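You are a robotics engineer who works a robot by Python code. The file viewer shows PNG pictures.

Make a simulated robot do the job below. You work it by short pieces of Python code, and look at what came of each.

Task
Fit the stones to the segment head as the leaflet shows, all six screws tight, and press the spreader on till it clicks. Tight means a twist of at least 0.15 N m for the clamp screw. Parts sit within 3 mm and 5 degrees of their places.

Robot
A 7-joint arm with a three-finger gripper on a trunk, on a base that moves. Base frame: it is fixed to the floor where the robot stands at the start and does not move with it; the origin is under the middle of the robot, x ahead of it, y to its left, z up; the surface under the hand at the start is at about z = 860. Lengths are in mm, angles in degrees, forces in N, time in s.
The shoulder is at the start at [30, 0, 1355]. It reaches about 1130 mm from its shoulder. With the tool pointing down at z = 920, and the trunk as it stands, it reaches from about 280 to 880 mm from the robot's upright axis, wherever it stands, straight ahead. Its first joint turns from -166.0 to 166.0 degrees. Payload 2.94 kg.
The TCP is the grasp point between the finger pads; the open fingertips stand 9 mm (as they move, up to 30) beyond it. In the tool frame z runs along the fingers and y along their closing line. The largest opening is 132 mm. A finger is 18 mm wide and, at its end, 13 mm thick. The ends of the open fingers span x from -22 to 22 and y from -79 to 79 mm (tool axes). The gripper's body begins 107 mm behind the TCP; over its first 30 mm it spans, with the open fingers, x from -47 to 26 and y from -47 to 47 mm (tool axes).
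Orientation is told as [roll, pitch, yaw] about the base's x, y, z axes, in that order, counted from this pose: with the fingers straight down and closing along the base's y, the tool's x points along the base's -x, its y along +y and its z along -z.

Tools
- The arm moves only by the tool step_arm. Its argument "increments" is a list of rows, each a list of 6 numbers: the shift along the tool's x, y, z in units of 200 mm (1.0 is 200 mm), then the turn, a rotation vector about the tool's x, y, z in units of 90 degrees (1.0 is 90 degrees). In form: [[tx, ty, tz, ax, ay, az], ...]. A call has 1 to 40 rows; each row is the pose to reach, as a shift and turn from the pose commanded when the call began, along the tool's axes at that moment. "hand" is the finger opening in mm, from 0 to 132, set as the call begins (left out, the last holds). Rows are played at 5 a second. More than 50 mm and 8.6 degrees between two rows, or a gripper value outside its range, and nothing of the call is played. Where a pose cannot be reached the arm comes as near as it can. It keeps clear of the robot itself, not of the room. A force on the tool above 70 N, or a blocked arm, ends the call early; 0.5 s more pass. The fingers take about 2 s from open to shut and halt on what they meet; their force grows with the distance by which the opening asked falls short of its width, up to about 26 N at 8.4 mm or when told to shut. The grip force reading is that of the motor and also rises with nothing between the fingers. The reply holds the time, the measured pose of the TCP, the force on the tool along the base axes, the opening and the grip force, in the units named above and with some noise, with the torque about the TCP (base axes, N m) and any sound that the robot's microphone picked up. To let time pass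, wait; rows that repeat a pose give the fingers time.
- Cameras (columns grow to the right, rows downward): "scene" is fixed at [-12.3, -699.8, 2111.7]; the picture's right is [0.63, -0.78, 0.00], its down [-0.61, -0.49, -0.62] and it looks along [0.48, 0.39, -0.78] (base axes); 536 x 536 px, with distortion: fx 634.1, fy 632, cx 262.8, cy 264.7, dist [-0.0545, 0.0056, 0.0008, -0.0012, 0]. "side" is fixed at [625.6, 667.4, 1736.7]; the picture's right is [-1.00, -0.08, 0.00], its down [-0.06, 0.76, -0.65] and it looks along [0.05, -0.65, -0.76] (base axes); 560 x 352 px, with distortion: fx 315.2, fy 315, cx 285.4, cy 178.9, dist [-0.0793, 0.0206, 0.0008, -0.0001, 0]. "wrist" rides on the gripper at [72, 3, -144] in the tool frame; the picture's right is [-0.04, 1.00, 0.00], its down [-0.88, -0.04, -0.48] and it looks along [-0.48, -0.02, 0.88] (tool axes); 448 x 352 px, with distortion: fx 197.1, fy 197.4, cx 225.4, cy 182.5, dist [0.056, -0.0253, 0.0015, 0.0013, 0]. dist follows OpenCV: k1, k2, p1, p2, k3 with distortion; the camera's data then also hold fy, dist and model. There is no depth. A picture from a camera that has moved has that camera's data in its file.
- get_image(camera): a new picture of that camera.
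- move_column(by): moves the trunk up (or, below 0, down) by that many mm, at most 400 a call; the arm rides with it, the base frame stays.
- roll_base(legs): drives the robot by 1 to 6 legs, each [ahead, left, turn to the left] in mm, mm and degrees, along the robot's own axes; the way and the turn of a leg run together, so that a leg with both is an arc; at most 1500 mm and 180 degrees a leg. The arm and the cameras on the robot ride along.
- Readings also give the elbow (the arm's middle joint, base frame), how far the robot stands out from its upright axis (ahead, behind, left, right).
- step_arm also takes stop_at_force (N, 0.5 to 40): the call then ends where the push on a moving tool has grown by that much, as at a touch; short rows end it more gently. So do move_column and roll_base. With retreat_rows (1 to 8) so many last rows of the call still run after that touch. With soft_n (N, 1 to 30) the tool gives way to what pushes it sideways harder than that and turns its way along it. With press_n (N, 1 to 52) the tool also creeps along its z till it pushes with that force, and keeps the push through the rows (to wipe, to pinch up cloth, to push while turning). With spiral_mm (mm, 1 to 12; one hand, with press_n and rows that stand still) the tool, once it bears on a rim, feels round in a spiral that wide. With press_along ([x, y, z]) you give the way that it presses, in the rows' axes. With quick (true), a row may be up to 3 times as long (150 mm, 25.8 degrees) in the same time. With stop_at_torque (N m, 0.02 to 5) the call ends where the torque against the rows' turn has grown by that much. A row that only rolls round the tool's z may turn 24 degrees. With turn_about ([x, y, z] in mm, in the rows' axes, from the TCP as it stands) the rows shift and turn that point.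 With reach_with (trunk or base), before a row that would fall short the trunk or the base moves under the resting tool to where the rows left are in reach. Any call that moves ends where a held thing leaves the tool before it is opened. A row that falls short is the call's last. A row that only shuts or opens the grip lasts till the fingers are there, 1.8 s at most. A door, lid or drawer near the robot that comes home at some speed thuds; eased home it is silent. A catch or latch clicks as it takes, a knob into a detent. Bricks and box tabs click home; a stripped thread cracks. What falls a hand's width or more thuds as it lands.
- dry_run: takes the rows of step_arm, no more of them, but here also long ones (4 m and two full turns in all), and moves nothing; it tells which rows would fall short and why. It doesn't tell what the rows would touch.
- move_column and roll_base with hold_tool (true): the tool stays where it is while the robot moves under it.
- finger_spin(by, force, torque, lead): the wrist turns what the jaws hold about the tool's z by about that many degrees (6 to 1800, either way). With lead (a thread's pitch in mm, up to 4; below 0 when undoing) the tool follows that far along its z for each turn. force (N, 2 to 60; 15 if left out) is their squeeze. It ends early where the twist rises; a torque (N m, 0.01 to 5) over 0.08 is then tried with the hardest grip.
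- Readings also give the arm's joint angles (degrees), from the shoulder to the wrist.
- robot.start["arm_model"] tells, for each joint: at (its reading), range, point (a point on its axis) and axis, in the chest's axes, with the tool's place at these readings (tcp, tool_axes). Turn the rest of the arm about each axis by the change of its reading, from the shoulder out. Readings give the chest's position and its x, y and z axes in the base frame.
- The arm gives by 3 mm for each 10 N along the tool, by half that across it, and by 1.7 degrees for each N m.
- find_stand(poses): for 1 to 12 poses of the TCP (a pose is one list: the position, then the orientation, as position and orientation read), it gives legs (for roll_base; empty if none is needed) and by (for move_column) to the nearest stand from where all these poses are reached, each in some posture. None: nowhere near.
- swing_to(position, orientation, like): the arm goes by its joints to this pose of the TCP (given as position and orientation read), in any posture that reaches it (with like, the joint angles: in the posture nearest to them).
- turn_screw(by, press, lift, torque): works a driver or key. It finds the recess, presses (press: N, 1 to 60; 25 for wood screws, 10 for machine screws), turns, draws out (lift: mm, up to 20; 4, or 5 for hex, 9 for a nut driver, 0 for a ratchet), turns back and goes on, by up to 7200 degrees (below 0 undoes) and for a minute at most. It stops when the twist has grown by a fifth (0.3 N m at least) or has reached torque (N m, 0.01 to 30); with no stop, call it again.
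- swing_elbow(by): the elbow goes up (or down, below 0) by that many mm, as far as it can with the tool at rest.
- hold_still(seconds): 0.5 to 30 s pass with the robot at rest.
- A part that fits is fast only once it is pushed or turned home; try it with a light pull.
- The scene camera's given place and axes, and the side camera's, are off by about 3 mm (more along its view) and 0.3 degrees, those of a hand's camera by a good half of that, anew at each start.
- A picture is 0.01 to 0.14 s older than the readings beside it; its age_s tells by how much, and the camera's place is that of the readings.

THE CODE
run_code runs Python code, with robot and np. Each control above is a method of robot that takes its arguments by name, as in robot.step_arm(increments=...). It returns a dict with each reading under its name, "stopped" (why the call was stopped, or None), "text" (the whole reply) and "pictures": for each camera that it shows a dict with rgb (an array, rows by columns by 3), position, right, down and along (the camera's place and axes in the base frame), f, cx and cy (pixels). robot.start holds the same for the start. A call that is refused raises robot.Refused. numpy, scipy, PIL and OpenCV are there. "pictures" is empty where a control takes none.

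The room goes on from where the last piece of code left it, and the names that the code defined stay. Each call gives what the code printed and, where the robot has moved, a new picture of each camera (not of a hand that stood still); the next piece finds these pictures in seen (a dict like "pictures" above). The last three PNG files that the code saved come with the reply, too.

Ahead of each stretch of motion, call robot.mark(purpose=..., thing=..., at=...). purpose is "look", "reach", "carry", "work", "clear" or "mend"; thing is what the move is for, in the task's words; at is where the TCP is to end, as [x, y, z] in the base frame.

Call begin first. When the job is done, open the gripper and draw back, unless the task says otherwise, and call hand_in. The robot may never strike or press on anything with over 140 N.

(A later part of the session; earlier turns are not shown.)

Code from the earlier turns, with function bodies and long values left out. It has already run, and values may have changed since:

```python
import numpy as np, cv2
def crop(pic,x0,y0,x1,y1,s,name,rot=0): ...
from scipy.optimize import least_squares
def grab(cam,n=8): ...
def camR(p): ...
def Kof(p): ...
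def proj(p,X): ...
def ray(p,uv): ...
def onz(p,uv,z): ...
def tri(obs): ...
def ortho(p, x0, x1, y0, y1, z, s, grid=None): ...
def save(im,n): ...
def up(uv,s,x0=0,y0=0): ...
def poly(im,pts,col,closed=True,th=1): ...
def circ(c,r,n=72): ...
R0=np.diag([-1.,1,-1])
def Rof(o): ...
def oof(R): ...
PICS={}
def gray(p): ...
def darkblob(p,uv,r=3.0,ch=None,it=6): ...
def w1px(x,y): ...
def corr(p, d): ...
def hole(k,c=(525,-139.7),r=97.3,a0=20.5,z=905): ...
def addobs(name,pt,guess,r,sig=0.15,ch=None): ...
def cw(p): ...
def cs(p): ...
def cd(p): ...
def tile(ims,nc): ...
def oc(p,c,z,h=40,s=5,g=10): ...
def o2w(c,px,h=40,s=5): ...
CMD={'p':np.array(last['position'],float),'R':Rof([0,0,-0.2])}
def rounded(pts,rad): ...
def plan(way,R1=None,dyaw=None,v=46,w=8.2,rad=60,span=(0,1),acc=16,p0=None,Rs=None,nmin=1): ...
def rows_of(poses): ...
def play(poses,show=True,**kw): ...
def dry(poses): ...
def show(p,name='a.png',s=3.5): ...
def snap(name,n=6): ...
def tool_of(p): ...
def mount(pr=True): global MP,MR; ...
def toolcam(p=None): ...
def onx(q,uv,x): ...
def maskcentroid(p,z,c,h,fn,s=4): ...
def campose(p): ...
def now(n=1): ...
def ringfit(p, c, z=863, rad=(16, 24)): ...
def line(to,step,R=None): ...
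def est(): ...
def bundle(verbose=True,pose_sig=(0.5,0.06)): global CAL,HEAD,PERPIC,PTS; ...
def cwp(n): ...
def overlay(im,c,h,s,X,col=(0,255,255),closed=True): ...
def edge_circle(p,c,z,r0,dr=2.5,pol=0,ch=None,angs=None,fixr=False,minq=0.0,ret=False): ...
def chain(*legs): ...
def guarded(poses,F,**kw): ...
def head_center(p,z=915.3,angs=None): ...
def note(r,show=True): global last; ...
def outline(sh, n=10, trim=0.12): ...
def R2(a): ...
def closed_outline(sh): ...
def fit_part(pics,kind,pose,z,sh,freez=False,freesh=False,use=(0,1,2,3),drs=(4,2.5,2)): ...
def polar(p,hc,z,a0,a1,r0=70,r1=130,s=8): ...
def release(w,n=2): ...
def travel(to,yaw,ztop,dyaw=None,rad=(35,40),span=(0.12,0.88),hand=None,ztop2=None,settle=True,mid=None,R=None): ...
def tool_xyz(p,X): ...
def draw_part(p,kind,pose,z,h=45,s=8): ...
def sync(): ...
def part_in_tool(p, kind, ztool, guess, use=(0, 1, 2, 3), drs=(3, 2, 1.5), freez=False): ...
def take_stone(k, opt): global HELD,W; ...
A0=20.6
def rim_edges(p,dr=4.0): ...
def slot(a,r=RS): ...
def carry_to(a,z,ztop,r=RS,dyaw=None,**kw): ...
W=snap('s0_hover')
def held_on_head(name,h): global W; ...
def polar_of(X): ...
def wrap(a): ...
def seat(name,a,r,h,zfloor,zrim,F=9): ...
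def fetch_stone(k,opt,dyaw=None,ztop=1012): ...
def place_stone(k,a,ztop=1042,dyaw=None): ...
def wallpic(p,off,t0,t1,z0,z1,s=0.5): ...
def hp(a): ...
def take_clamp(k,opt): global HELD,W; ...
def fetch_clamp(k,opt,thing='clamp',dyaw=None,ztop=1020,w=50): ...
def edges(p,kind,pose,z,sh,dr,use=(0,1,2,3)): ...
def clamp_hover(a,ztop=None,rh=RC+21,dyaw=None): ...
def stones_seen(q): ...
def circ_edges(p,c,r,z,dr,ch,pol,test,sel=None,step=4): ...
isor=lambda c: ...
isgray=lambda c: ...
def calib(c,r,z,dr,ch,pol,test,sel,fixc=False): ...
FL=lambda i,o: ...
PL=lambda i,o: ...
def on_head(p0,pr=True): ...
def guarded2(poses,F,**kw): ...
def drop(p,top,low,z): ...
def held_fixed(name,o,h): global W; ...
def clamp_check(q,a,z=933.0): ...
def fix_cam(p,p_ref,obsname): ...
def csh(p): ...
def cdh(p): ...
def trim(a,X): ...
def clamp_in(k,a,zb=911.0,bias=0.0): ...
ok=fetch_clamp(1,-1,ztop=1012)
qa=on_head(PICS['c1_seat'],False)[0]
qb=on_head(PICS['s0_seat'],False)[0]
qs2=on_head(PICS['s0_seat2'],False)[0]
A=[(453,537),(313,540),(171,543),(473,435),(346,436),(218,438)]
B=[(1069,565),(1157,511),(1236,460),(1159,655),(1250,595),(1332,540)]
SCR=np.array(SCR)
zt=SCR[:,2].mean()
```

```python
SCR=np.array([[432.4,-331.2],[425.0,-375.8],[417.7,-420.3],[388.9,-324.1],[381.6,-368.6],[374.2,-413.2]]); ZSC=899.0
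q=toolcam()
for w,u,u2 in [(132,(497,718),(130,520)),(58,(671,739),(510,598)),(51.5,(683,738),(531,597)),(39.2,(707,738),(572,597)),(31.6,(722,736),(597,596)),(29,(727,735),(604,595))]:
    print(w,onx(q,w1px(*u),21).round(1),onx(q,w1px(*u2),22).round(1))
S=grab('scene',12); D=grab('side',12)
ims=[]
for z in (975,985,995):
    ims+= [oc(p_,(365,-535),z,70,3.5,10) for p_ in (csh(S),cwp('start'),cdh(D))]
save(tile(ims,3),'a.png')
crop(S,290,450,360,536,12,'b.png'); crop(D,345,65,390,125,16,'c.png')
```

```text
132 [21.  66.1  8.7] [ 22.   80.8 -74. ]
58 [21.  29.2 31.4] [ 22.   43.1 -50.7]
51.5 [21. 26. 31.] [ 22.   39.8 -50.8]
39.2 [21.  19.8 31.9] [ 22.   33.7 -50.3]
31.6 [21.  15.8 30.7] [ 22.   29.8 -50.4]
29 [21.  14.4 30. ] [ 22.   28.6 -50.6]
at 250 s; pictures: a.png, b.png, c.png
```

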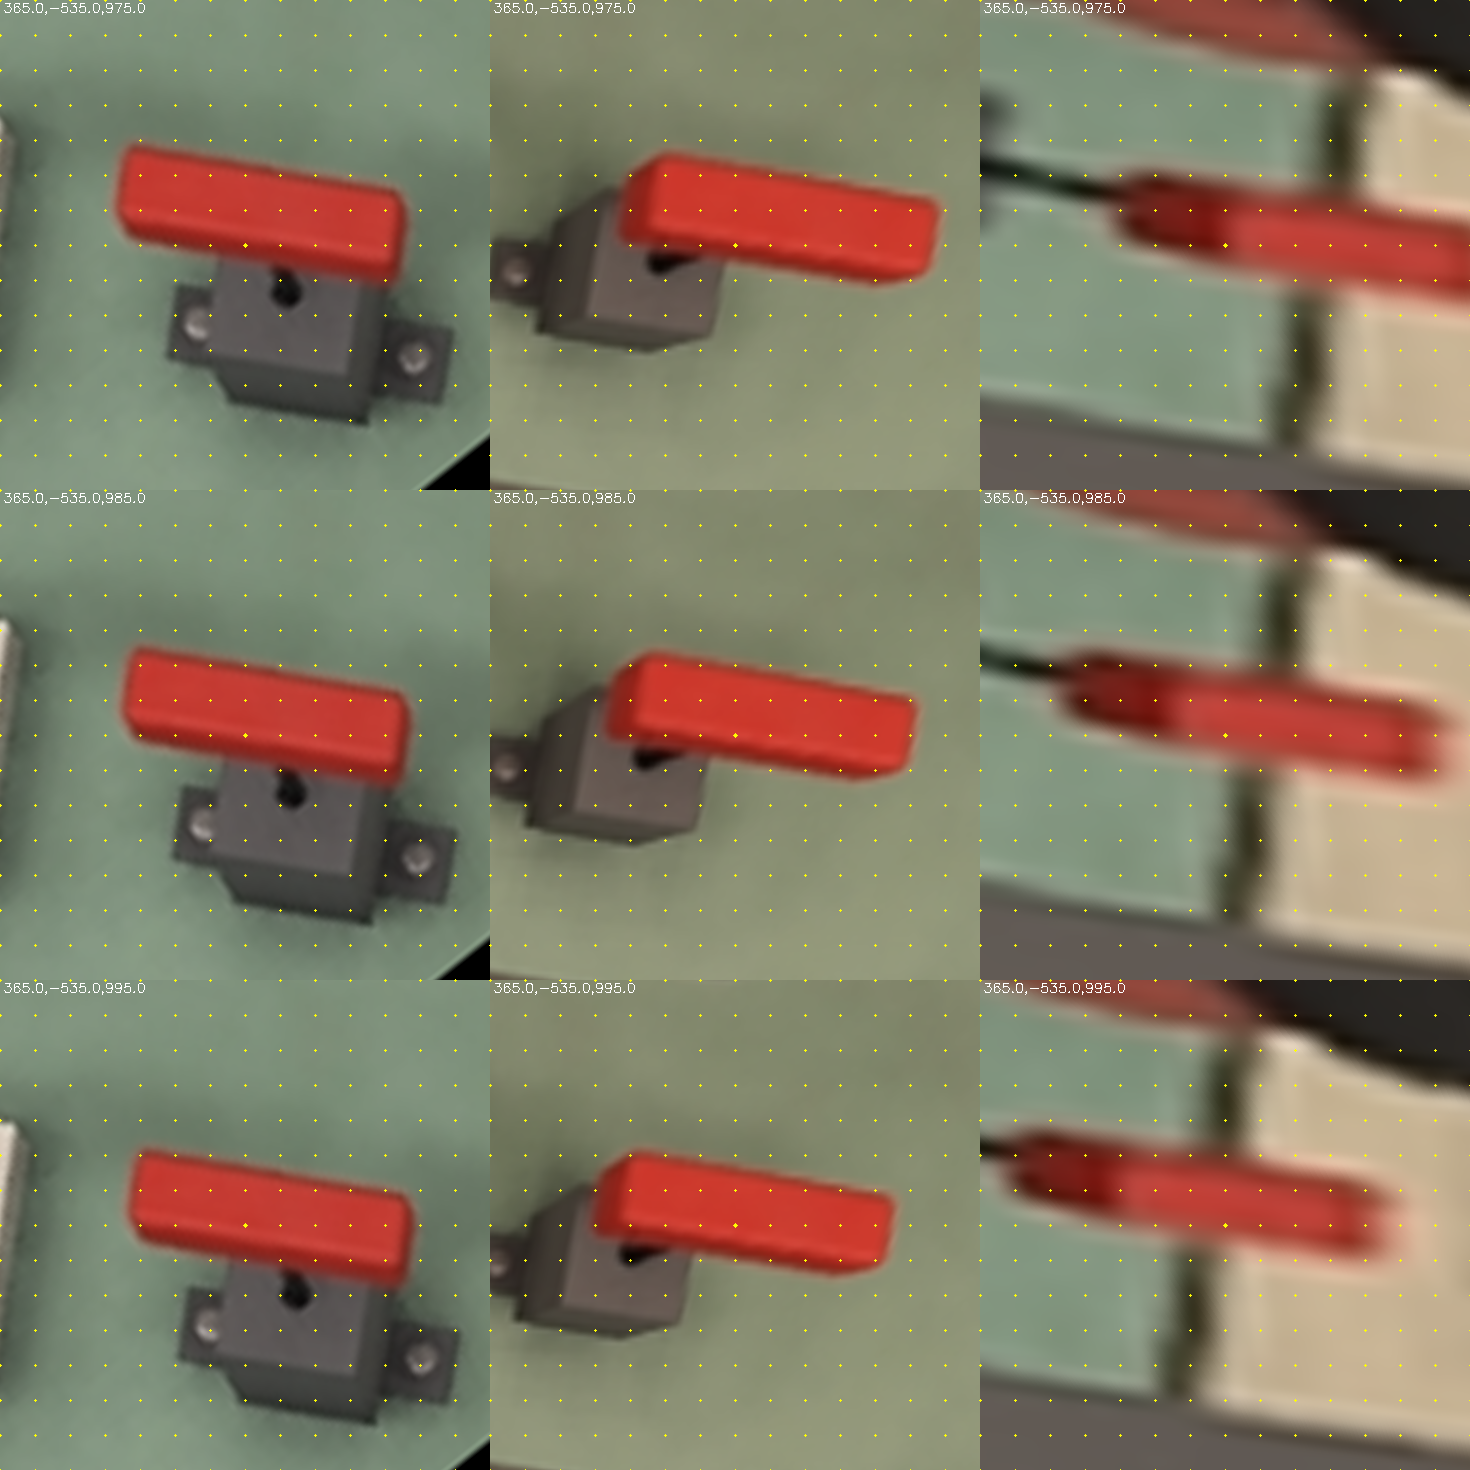

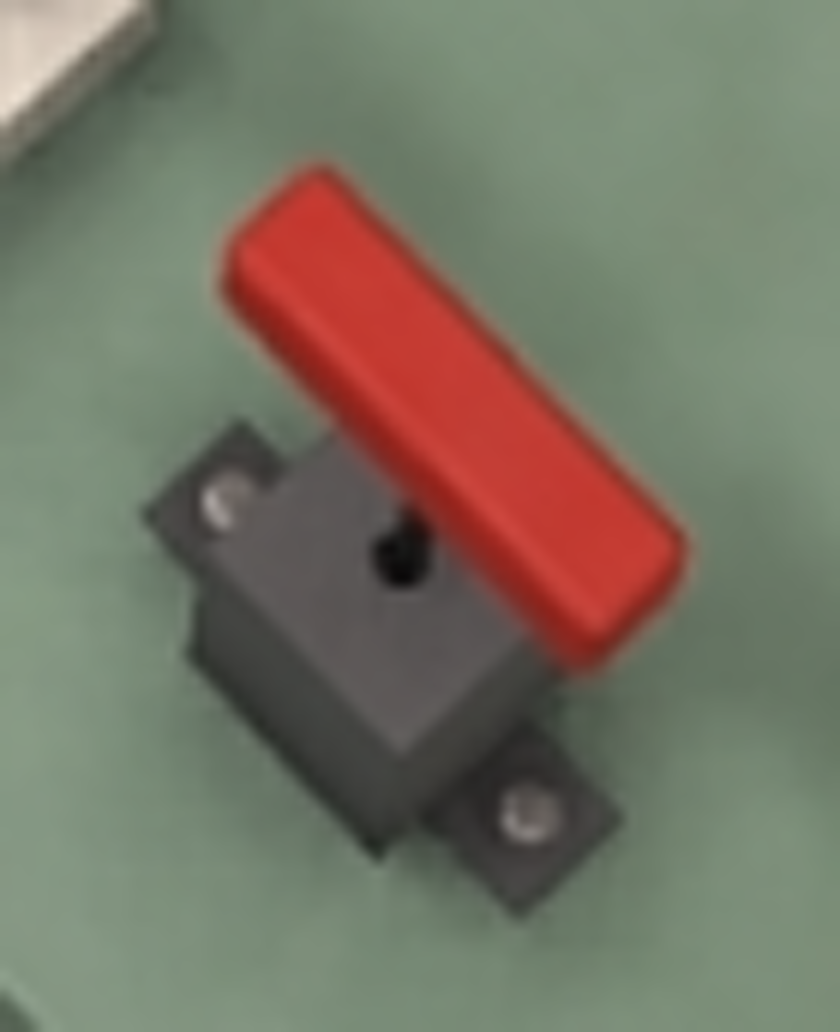

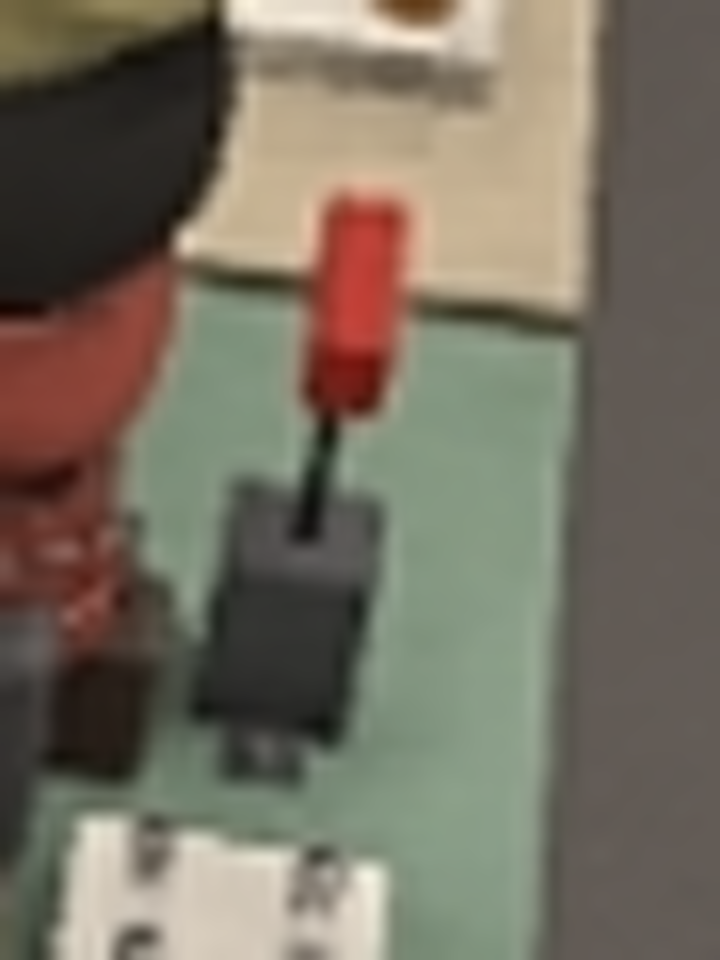

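```python
ZH=932.6
HOLEOBS={k:[] for k in range(6)}
def see_holes(name,ks=range(6),pr=False):
    q=on_head(PICS[name],False)[0]
    for k in ks:
        c=slot(A0+60*k,97); uv=proj(q,[*c,ZH])
        if not(12<uv[0]<436 and 12<uv[1]<275): continue
        try: e,E=edge_circle(q,c,ZH,5.0,2.4,pol=1,ch=[-.3,0,1],ret=True,angs=np.arange(0,360,10))
        except Exception: continue
        res=np.abs(np.linalg.norm(E-e[:2],axis=1)-e[2]); col=cv2.remap(q['f32'],*[np.float32(v)[None] for v in proj(q,circ([*e[:2],ZH],7.5,16)).T],cv2.INTER_LINEAR)[0]
        if len(E)>=30 and np.percentile(res,85)<0.5 and 4.2<e[2]<5.8 and (col[:,2]>1.1*col[:,0]).all():
            HOLEOBS[k].append((name,q,proj(q,[*e[:2],ZH])))
            if pr: print(name,k,(e[:2]-c).round(2),e[2])
for n,ks in [('c0_hover',[2]),('c0_seat',[2]),('c2_hover',[1,2]),('c2_mid',[1,2]),('c2_seat',[1,2]),('c5_hover',[1,2,3]),('c5_seat',[1,2,3]),('c4_hover',[0,1,2,3]),('c4_seat',[0,1,2,3]),('c1_hover',[0,1,2,3,5]),('c1_seat',[0,1,2,3,5])]: see_holes(n,ks,True)
def hole_of(k,pr=True):
    c=slot(A0+60*k,97)
    if not HOLEOBS[k]: return c
    s=least_squares(lambda X:np.r_[np.concatenate([(proj(q,X)-uv)*np.linalg.norm(q['position']-X)/197/(np.linalg.norm(q['position']-X)/180)**2 for n,q,uv in HOLEOBS[k]]),0.3*(X[2]-ZH)],[*c,ZH],loss='soft_l1',f_scale=0.3)
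    if pr: print('hole',k,(s.x[:2]-c).round(2),s.x[2].round(2),len(HOLEOBS[k]))
    return s.x[:2]
for k in range(6): hole_of(k)
def go_screw(j,yaw,thing,w=None,ztop=1006):
    robot.mark(purpose='clear',thing=thing,at=[float(v) for v in CMD['p']])
    z=est()[2]; play([(np.r_[CMD['p'][:2],max(CMD['p'][2],z-1)],CMD['R'])]*2,hand=w); sync()
    robot.mark(purpose='reach',thing='clamp screw',at=[*SCR[j],918])
    c=CMD['p']; v=SCR[j]-c[:2]; L=np.linalg.norm(v); Lt=L+(ztop-c[2])+(ztop-942)
    return travel([*SCR[j],942],yaw,ztop,ztop2=ztop,rad=(14,45),span=((ztop-c[2])/Lt,0.9))
go_screw(0,-189.4,'clamp',w=42)
W=snap('k0_above'); show(W); t,R=campose(W)
X=onz(cw(W),darkblob(W,proj(cw(W),[*SCR[0],ZSC]),5),ZSC); print(X,t)
save(oc(cw(W),X,ZSC,22,16,22),'b.png')
```

```text
c0_hover 2 [0.74 1.33] 4.9
c0_seat 2 [0.56 1.31] 5.03
c2_hover 2 [0.76 1.12] 4.87
c2_mid 2 [0.36 1.03] 4.99
c2_seat 2 [0.47 1.46] 4.86
c5_hover 1 [ 0.25 -0.24] 5.0
c5_seat 1 [ 0.31 -0.11] 4.99
c4_hover 0 [-0.19 -0.91] 4.95
c4_hover 3 [-0.05 -1.  ] 4.65
c4_seat 0 [-0.15 -0.91] 4.94
c4_seat 3 [ 0.54 -1.13] 4.63
c1_hover 2 [0.52 1.01] 4.32
c1_hover 5 [-0.45 -0.43] 4.96
c1_seat 2 [0.64 1.33] 4.59
c1_seat 5 [-0.28 -0.53] 5.1
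hole 0 [-0.16 -0.92] 932.63 2
hole 1 [ 0.31 -0.15] 932.67 2
hole 2 [0.59 1.25] 932.48 7
hole 3 [ 0.34 -1.07] 932.64 2
hole 5 [-0.35 -0.5 ] 932.63 2
t 250.7 pos [506.3, -231.8, 950.4] ori [-0.3, -0.3, 171.1] F [-0.6, -0.5, -0.3] mF [-0.25, 0.11, 0.28] T [0.02, -0.02, 0.0] w 42.5 g 0.2 stop   
t 252.9 pos [432.1, -327.9, 939.3] ori [-0.1, -0.2, 170.6] F [0.7, -1.0, 0.1] mF None T [0.02, 0.0, 0.01] w 42.5 g 0.0 stop   
[ 432.08425212 -331.87321044  899.        ] [ 432.58418459 -331.8377415   939.31342171]
at 253 s; pictures: scene, wrist, side, a.png, b.png
```

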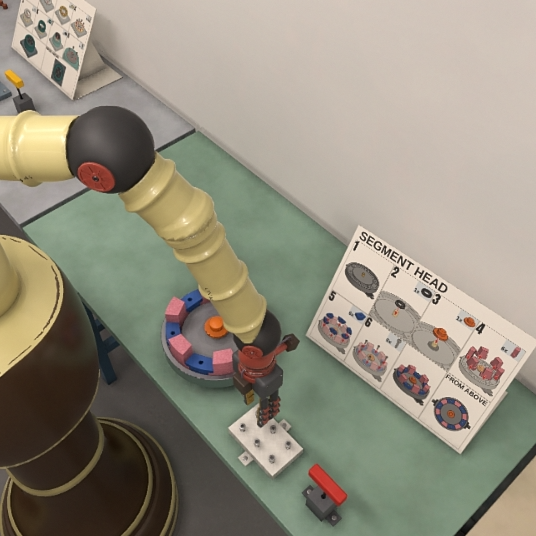

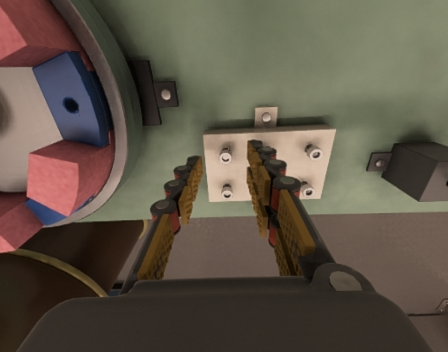

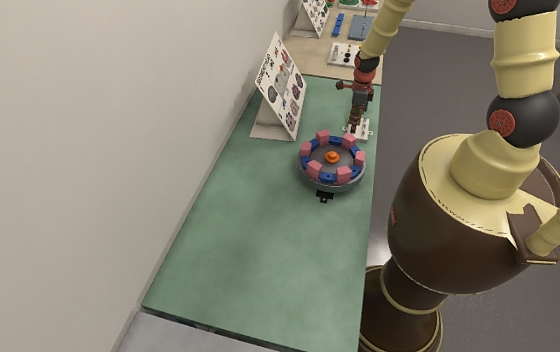

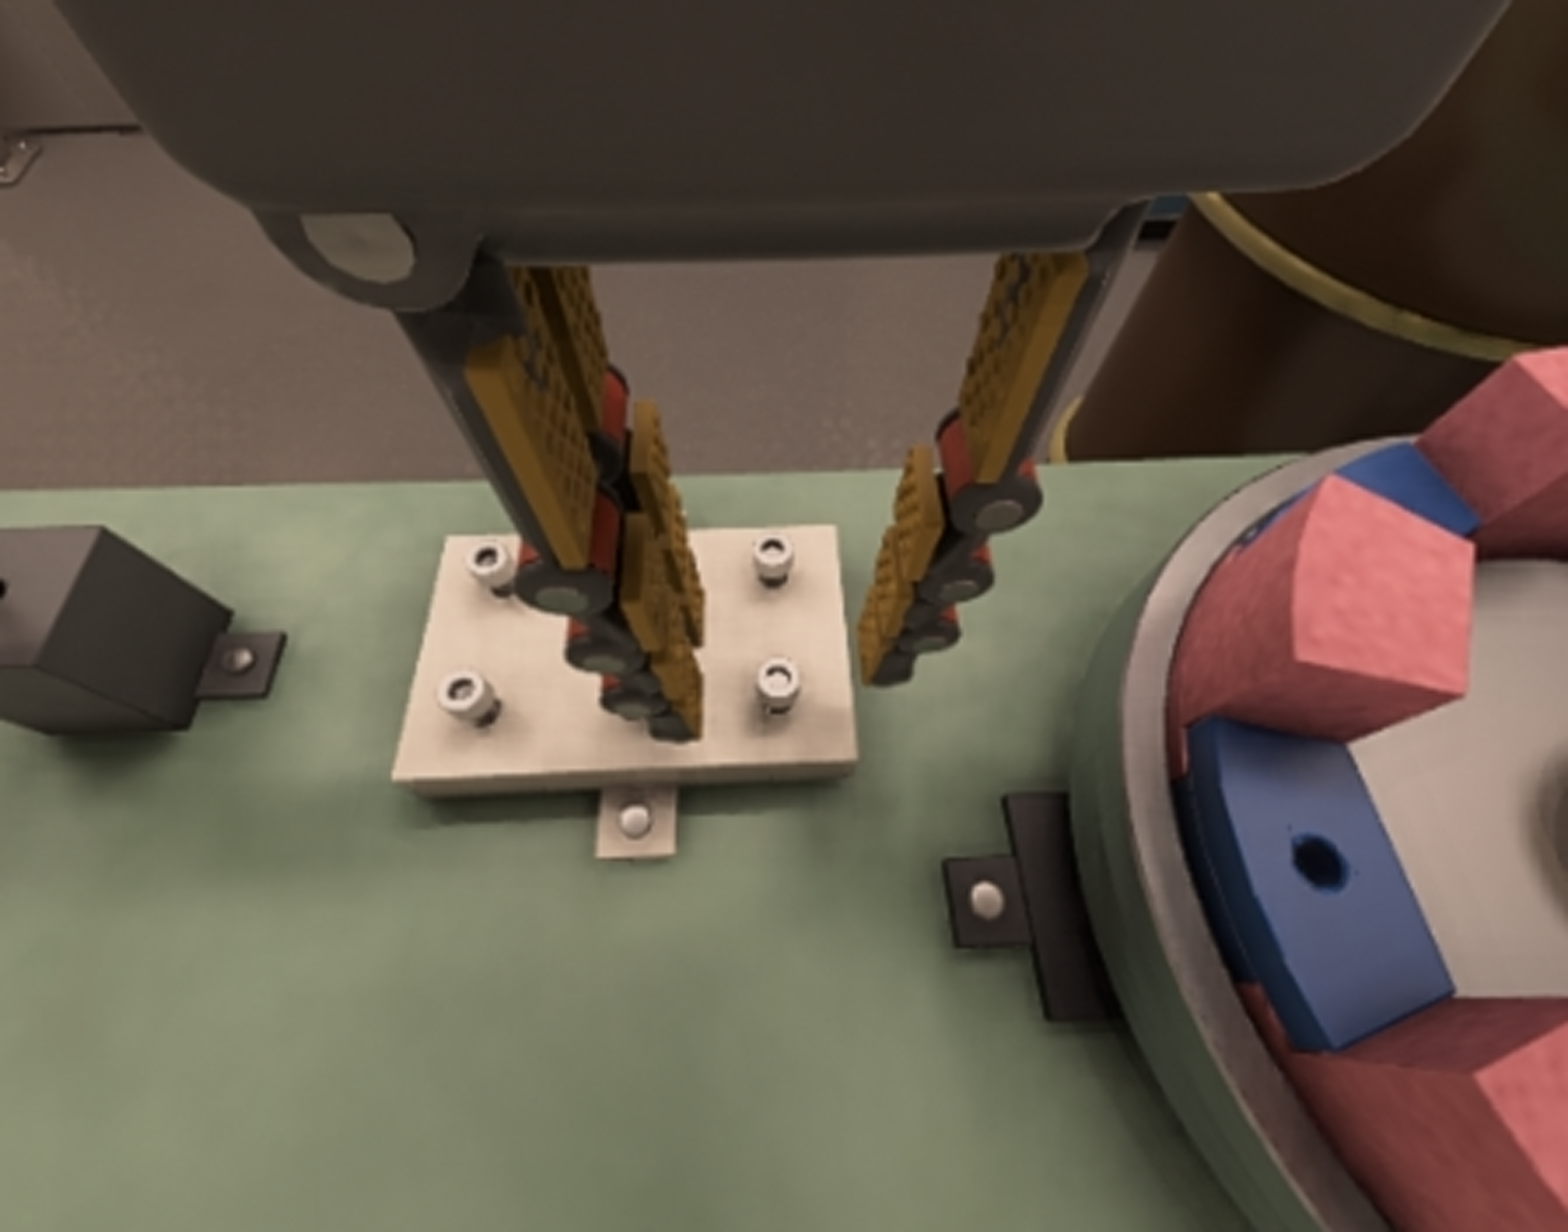

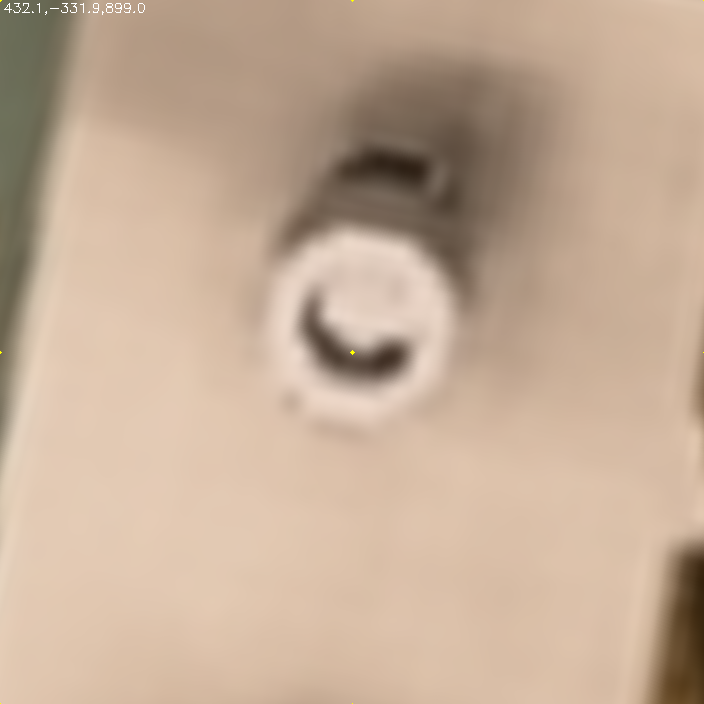

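```python
ZK=880.3
def rect_edges(p,m,z,dr,ch,test,n=14):
    f=p['f32']; E=[];L=[]; Rm=R2(m[2])
    for ax,sg in ((0,1),(0,-1),(1,1),(1,-1)):
        for t in np.linspace(-0.85,0.85,n):
            s=np.arange(-dr,dr,0.05); P=np.zeros((len(s),2)); P[:,ax]=sg*(m[3+ax]+s); P[:,1-ax]=t*m[4-ax]
            uv=proj(p,np.c_[P@Rm.T+m[:2],np.full(len(s),z)]).astype(np.float32)
            if uv.min()<1 or uv[:,0].max()>f.shape[1]-2 or uv[:,1].max()>f.shape[0]-2: continue
            col=cv2.remap(f,uv[None,:,0],uv[None,:,1],cv2.INTER_CUBIC)[0]
            if not test(col[0],col[-1]): continue
            d=-np.gradient(cv2.GaussianBlur((col@np.float32(ch))[:,None],(1,41),7)[:,0]); i=np.argmax(d)
            if 2<i<len(s)-3: E.append(uv[i]); L.append((ax,sg))
    return np.array(E,float).reshape(-1,2),np.array(L).reshape(-1,2)
def rect_res(p,E,L,m,z):
    P=(onz(p,E,z)[:,:2]-m[:2])@R2(m[2]); return P[np.arange(len(P)),L[:,0]]*L[:,1]-np.asarray(m)[3+L[:,0]]
RT=lambda i,o:i[0]>150 and i[2]>0.68*i[0] and o[0]<0.85*i[0] and o[1]>0.85*o[0]
RACK=np.array([403.3,-372.2,-9.4,42,68.5])
qq=[on_head(PICS[n],False)[0] for n in ['c1_seat','c1_hover','s0_seat','s0_seat2','s0_hover']]
for dr in (5,2.5):
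    ee=[(q,)+rect_edges(q,RACK,ZK,dr,[1,0,0],RT) for q in qq]
    s=least_squares(lambda x:np.concatenate([rect_res(q,E,L,x[:5],x[5]) for q,E,L in ee]),np.r_[RACK,ZK],loss='cauchy',f_scale=0.4); RACK=s.x[:5]; ZK=s.x[5]
print(RACK.round(2),ZK.round(2),np.median(abs(s.fun)),((SCR-RACK[:2])@R2(RACK[2])).round(2))
def on_rack(p0):
    p=cw(p0); sh=np.zeros(3)
    for dr in (5,2.5):
        q=dict(p); q['position']=p['position']+sh; E,L=rect_edges(q,RACK,ZK,dr,[1,0,0],RT)
        def res(x):
            q=dict(p); q['position']=p['position']+x; return np.r_[rect_res(q,E,L,RACK,ZK),0.3*x]
        s=least_squares(res,sh,loss='cauchy',f_scale=0.3); sh=s.x
    q['position']=p['position']+sh; t,R=campose(p0)
    print('on_rack',sh.round(2),[int(((L[:,0]==a)&(L[:,1]==b)).sum()) for a in (0,1) for b in (1,-1)],round(float(np.median(abs(s.fun[:-3]))),2),'tcp',(t+sh).round(2),'read',p0['tcp'])
    return q,t+sh,R
q,t,R=on_rack(W)
ims=[]
for j in (0,2,3,5):
    im=oc(q,SCR[j],ZSC,12,15,12); overlay(im,SCR[j],12,15,circ([*SCR[j],0],6.5)); ims.append(im)
save(np.hstack(ims),'a.png')
```

```text
[ 403.19 -372.58   -9.49   42.28   68.71] 880.63 0.28913728828407415 [[ 21.99  45.62]
 [ 22.04   0.41]
 [ 22.18 -44.68]
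 [-22.09  45.46]
 [-21.95   0.36]
 [-21.9  -44.85]]
on_rack [-0.65  0.84  1.26] [14, 7, 14, 14] 0.08 tcp [ 431.93 -331.    940.58] read [ 432.1 -327.9  939.3]
at 253 s; pictures: a.png
```

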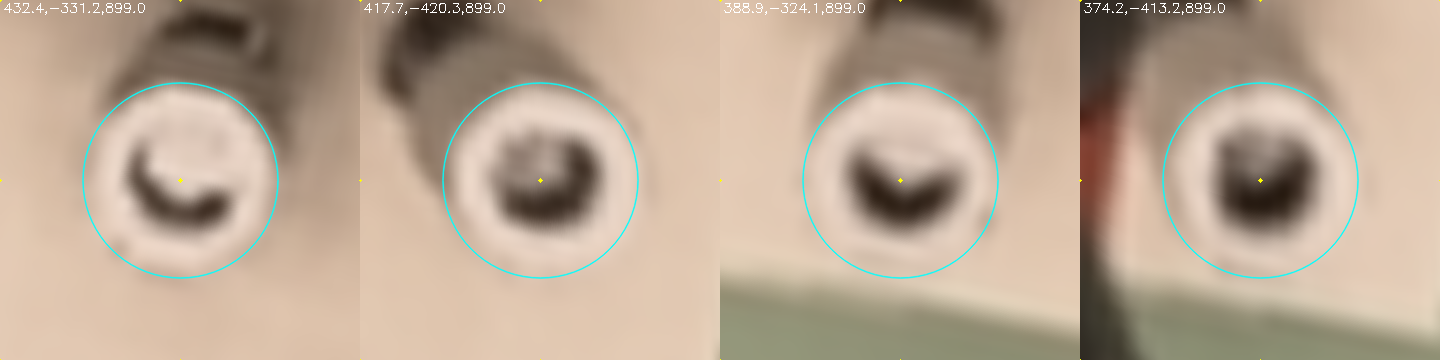

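```python
def take_screw(j,name):
    global W
    W=PICS[name+'_above'] if name+'_above' in PICS else snap(name+'_above')
    q,t,R=on_rack(W); d=SCR[j]-t[:2]; assert np.linalg.norm(d)<6
    x,y=CMD['p'][:2]+d; zg=CMD['p'][2]+918.5-t[2]
    r=guarded(plan([[x,y,CMD['p'][2]-7],[x,y,zg]],v=5,acc=3,rad=3),5,hand=23)
    if r['stopped']: return False
    W=snap(name+'_low'); q,t,R=on_rack(W); e=R.T@np.r_[SCR[j]-t[:2],0]; print('screw in tool',e.round(2),'ztop',round(t[2]-ZSC,2))
    if np.linalg.norm(e)>3: return False
    d=SCR[j]-t[:2] if np.linalg.norm(e)>0.9 else np.zeros(2)
    r=play([(CMD['p']+[*d,0],CMD['R'])]*3,hand=5.5)
    W=snap(name+'_grip'); q,t,R=on_rack(W); print('screw in tool',(R.T@np.r_[SCR[j]-t[:2],0]).round(2),'ztop',round(t[2]-ZSC,2))
    global HS; HS=t[2]-ZSC
    crop(W,195,130,255,195,14,'b.png',2)
    return 9<r['gripper_width']<14
ok=take_screw(0,'k0'); print(ok); show(W)
```

```text
on_rack [-0.65  0.84  1.26] [14, 7, 14, 14] 0.08 tcp [ 431.93 -331.    940.58] read [ 432.1 -327.9  939.3]
t 254.8 pos [431.4, -330.9, 920.9] ori [-0.2, -0.2, 170.7] F [-0.2, -0.6, -0.4] mF None T [-0.02, -0.02, 0.01] w 23.1 g 0.0 stop   
on_rack [-0.18 -0.21  0.86] [11, 8, 1, 14] 0.09 tcp [ 432.22 -331.89  919.16] read [ 431.4 -330.9  920.9]
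screw in tool [ 0.07 -0.71  0.  ] ztop 20.16
t 256.1 pos [431.8, -331.2, 921.1] ori [-0.2, -0.3, 170.7] F [-0.8, 0.1, -0.8] mF [-0.14, 0.04, 0.13] T [-0.01, -0.02, 0.0] w 11.2 g 14.8 stop   
on_rack [-0.18 -0.07  0.71] [9, 8, 2, 14] 0.1 tcp [ 432.58 -332.01  919.2 ] read [ 431.8 -331.2  921.1]
screw in tool [-0.3  -0.78  0.  ] ztop 20.2
True
at 256 s; pictures: scene, wrist, side, b.png, a.png
```

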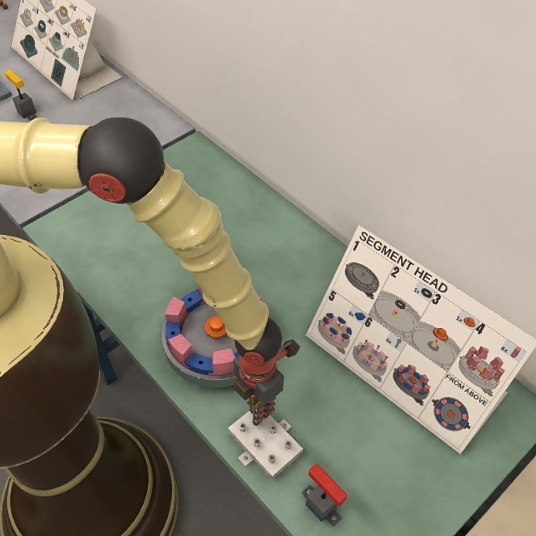

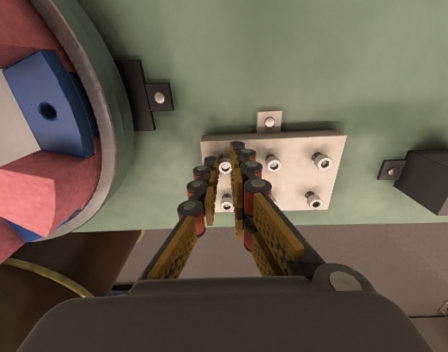

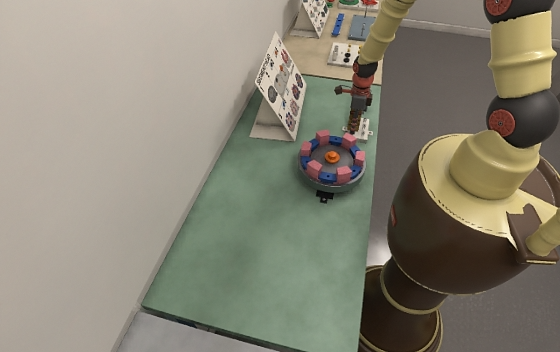

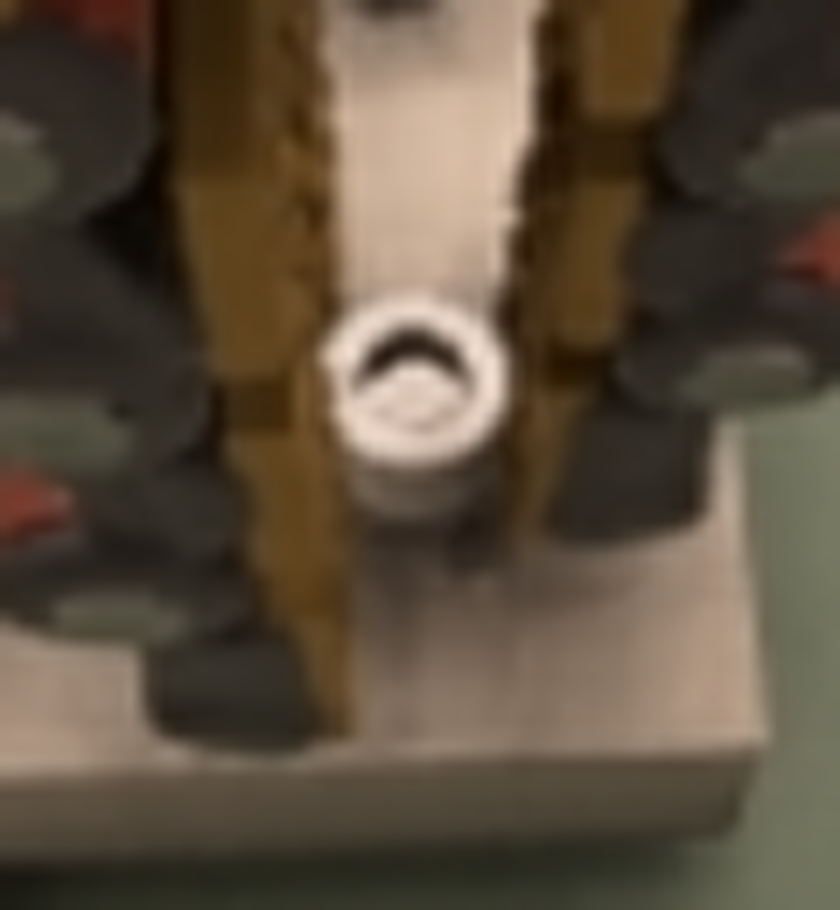

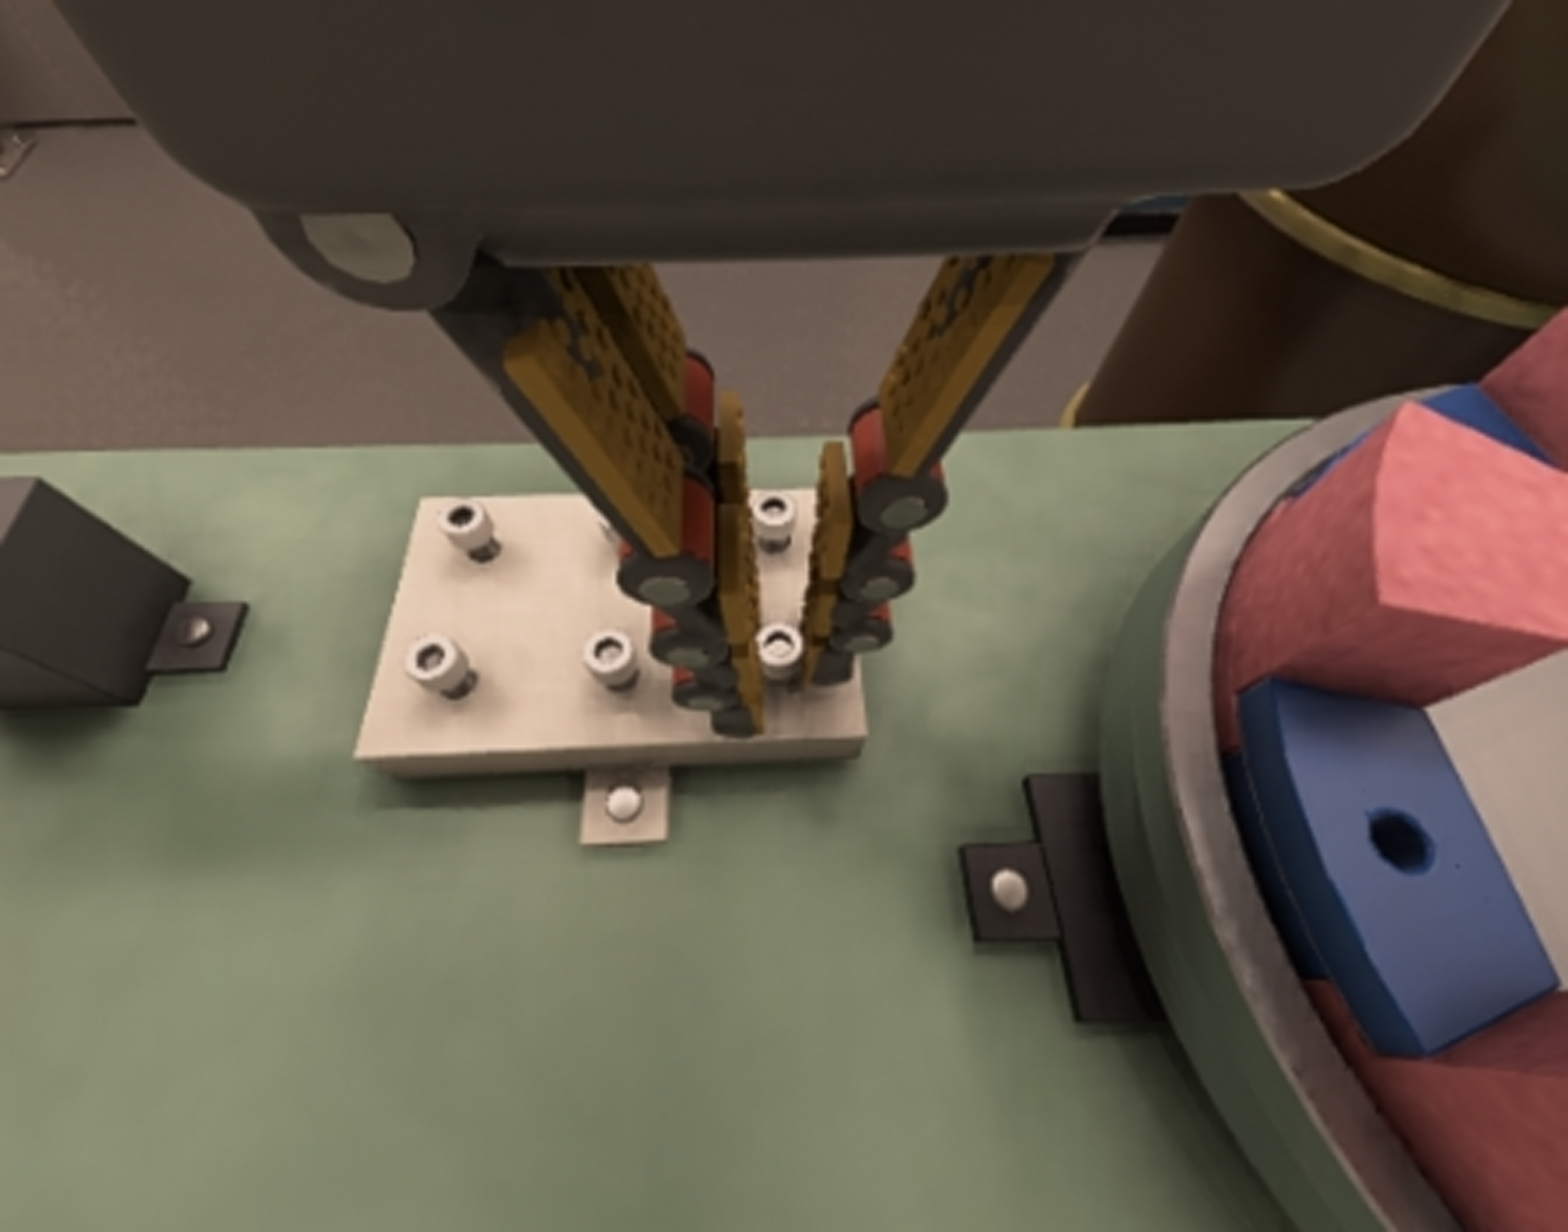

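```python
q=on_rack(W)[0]; c=slot(A0+240,97); print(edge_circle(q,c,ZH,5.0,2.4,pol=1,ch=[-.3,0,1]),c)
def screw_hover(k,yaw,ztop=1036):
    tgt=(hole_of(k)*0.6+slot(A0+60*k,97)*0.4); z=ZH+8+HS+38
    robot.mark(purpose='carry',thing='clamp screw',at=[*tgt,z-30]); sync(); c=CMD['p']
    L=np.linalg.norm(tgt-c[:2]); Lt=L+(ztop-c[2])+(ztop-z)
    ps=plan([[c[0],c[1],ztop],[*tgt,ztop],[*tgt,z]],Rof([0,0,yaw]),rad=[55,16],span=(45/Lt,0.9),acc=9); ps.append(ps[-1])
    t=dry(ps); assert 'every row is in reach' in t,t
    return play(ps)
screw_hover(4,-189.4)
W=snap('k0_hover',10); q,t,R=on_head(W); see_holes('k0_hover',pr=True); show(W); crop(W,195,115,255,190,14,'b.png',2)
```

```text
on_rack [-0.18 -0.07  0.71] [9, 8, 2, 14] 0.1 tcp [ 432.58 -332.01  919.2 ] read [ 431.8 -331.2  921.1]
(array([ 507.51, -234.02,    4.68]), 72, 0.1) [ 507.80738166 -233.84749968]
t 258.6 pos [507.0, -234.4, 998.0] ori [-0.3, -0.2, 170.6] F [0.5, 0.2, -1.0] mF None T [0.01, -0.02, 0.0] w 11.2 g 15.0 stop   
on_head shift [-0.04 -0.53  0.84] n [46, 25, 15, 50] res 0.17 tcp [ 508.29 -234.66  999.58] read [ 507.  -234.4  998. ] ori [ -0.18  -0.4  170.65]
k0_hover 0 [-0.4 -0.3] 4.99
k0_hover 1 [-0.39  0.31] 4.9
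k0_hover 2 [0.14 1.36] 4.54
k0_hover 5 [-0.34 -0.5 ] 5.05
at 259 s; pictures: scene, wrist, side, a.png, b.png
```

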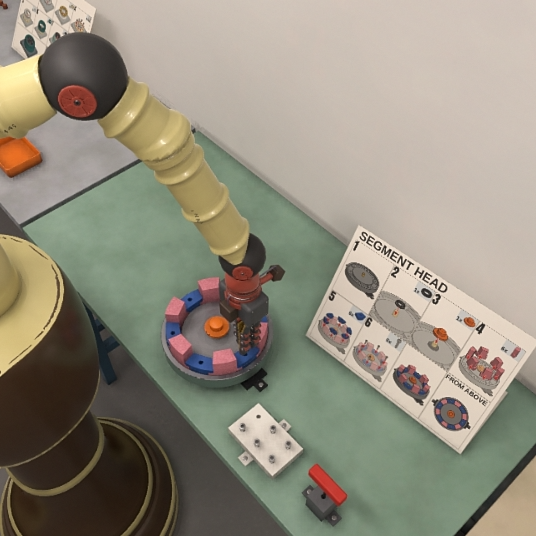

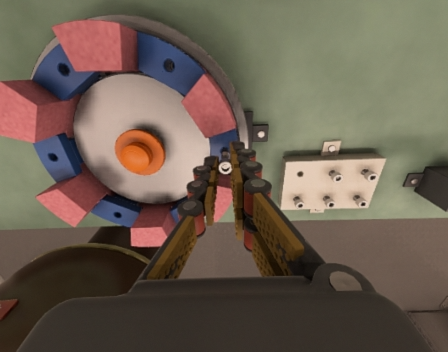

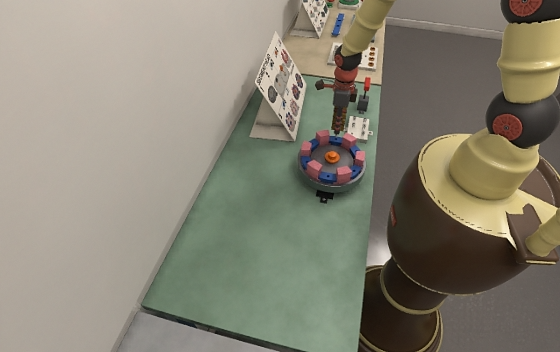

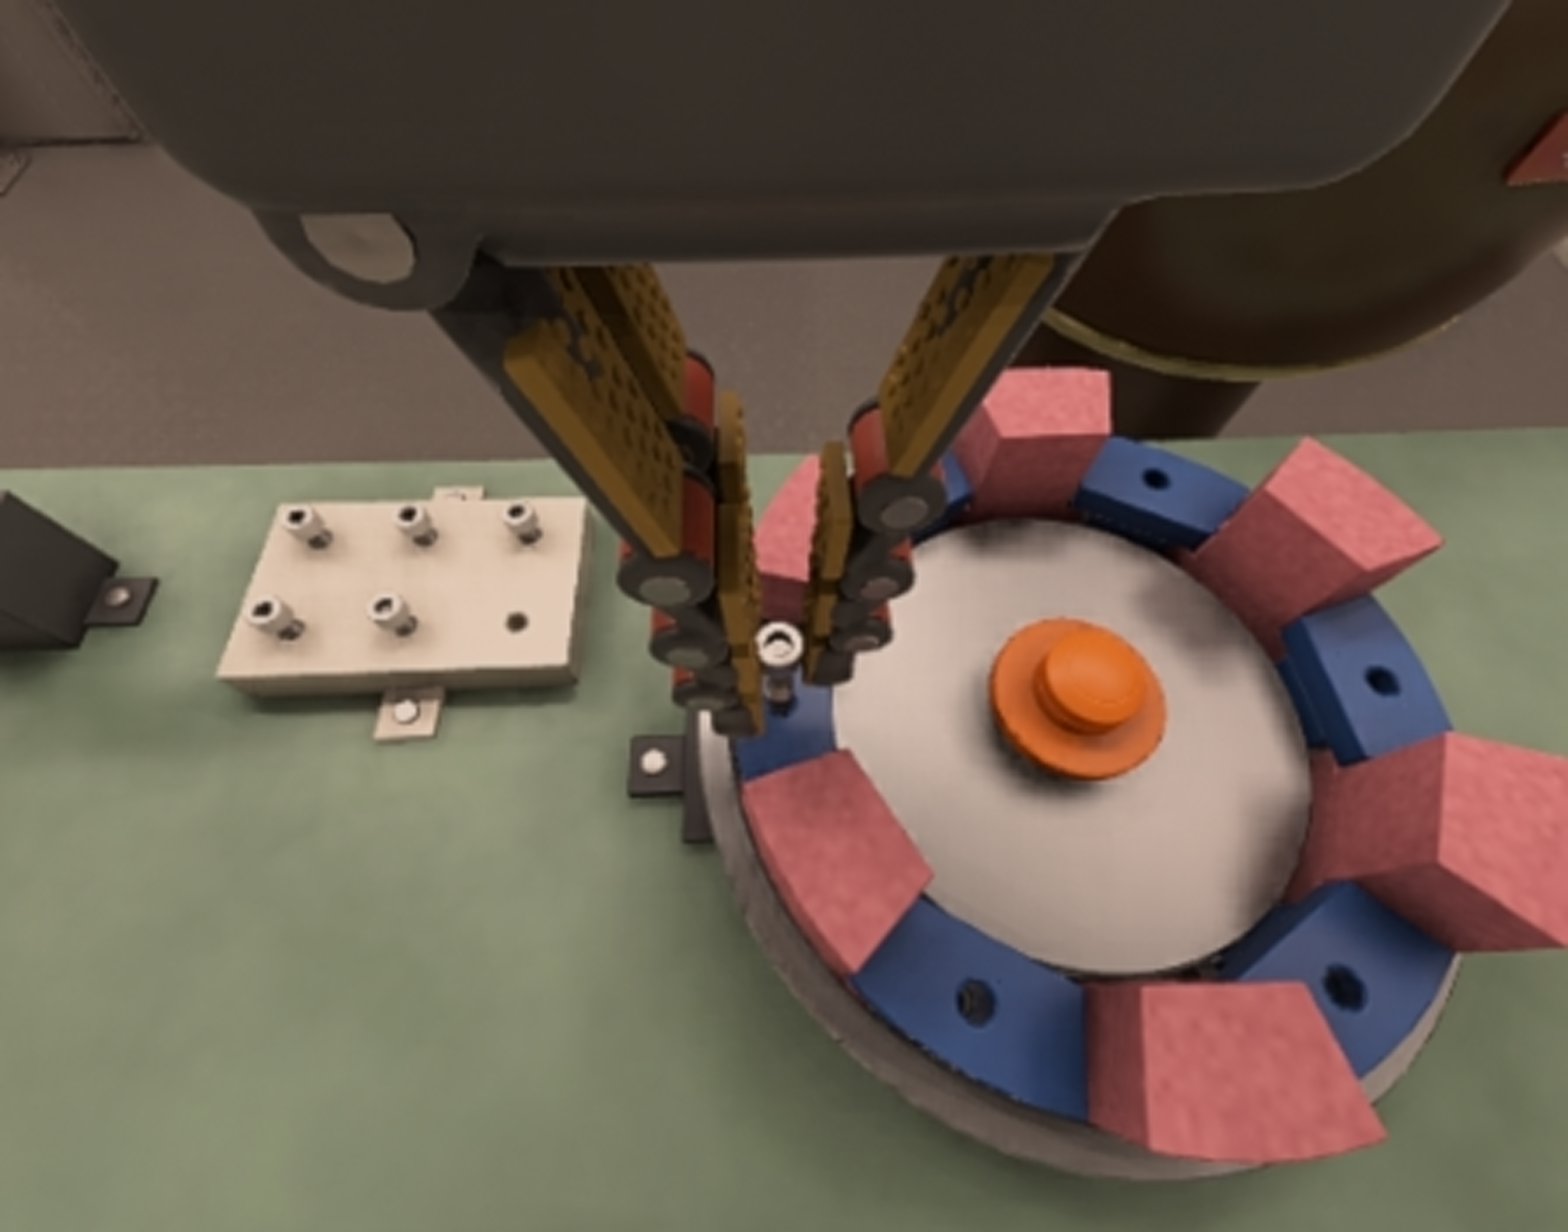

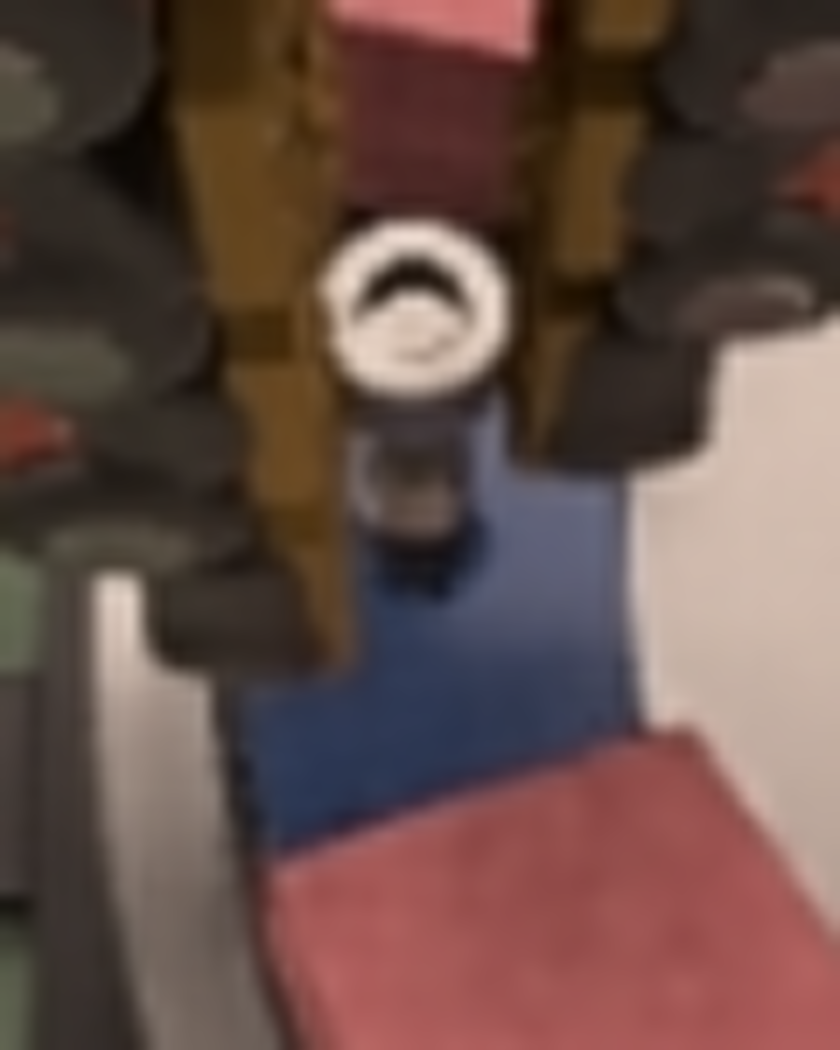

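```python
def levelcam(p):
    q=dict(p); q['position']=R0@MP; q['right'],q['down'],q['along']=MR@R0; return corr(q,CAL['w'])
def screw_in_tool(p,name='b.png',tgt=None,L=38):
    ql=levelcam(p); e=edge_circle(ql,(0,0),-HS,6.2,1.8,pol=-1,minq=0.4); print('head in tool',e)
    c=e[0][:2]; ims=[]
    for z,r_ in ((-HS,6.5),(-HS-L,4)):
        im=oc(ql,(0,0),z,14,25,14); im=np.clip(255*(im/255.)**0.6,0,255).astype(np.uint8); overlay(im,(0,0),14,25,circ([*c,0],r_)); ims.append(im)
    save(np.hstack(ims),name); return c
c=screw_in_tool(W)
q,t,R=on_head(W); tip=t+R@[-c[0],c[1],HS+38]; print(tip.round(2),slot(A0+240,97).round(2))
S=grab('scene',12); D=grab('side',12)
ims=[]
for p_ in (csh(S),cdh(D)):
    uv=proj(p_,tip); x0,y0=int(uv[0]-18),int(uv[1]-24); im=cv2.resize(p_['rgb'][y0:y0+36,x0:x0+36],None,fx=18,fy=18,interpolation=cv2.INTER_CUBIC)
    poly(im,up(proj(p_,np.array([tip,tip+[0,0,30]])),18,x0,y0),(0,255,255)); ims.append(im)
save(np.hstack(ims),'a.png')
```

```text
head in tool (array([0.2 , 0.07, 6.17]), 72, 0.1)
on_head shift [-0.04 -0.53  0.84] n [46, 25, 15, 50] res 0.17 tcp [ 508.29 -234.66  999.58] read [ 507.  -234.4  998. ] ori [ -0.18  -0.4  170.65]
[ 507.71 -234.45  941.38] [ 507.81 -233.85]
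at 259 s; pictures: b.png, a.png
```

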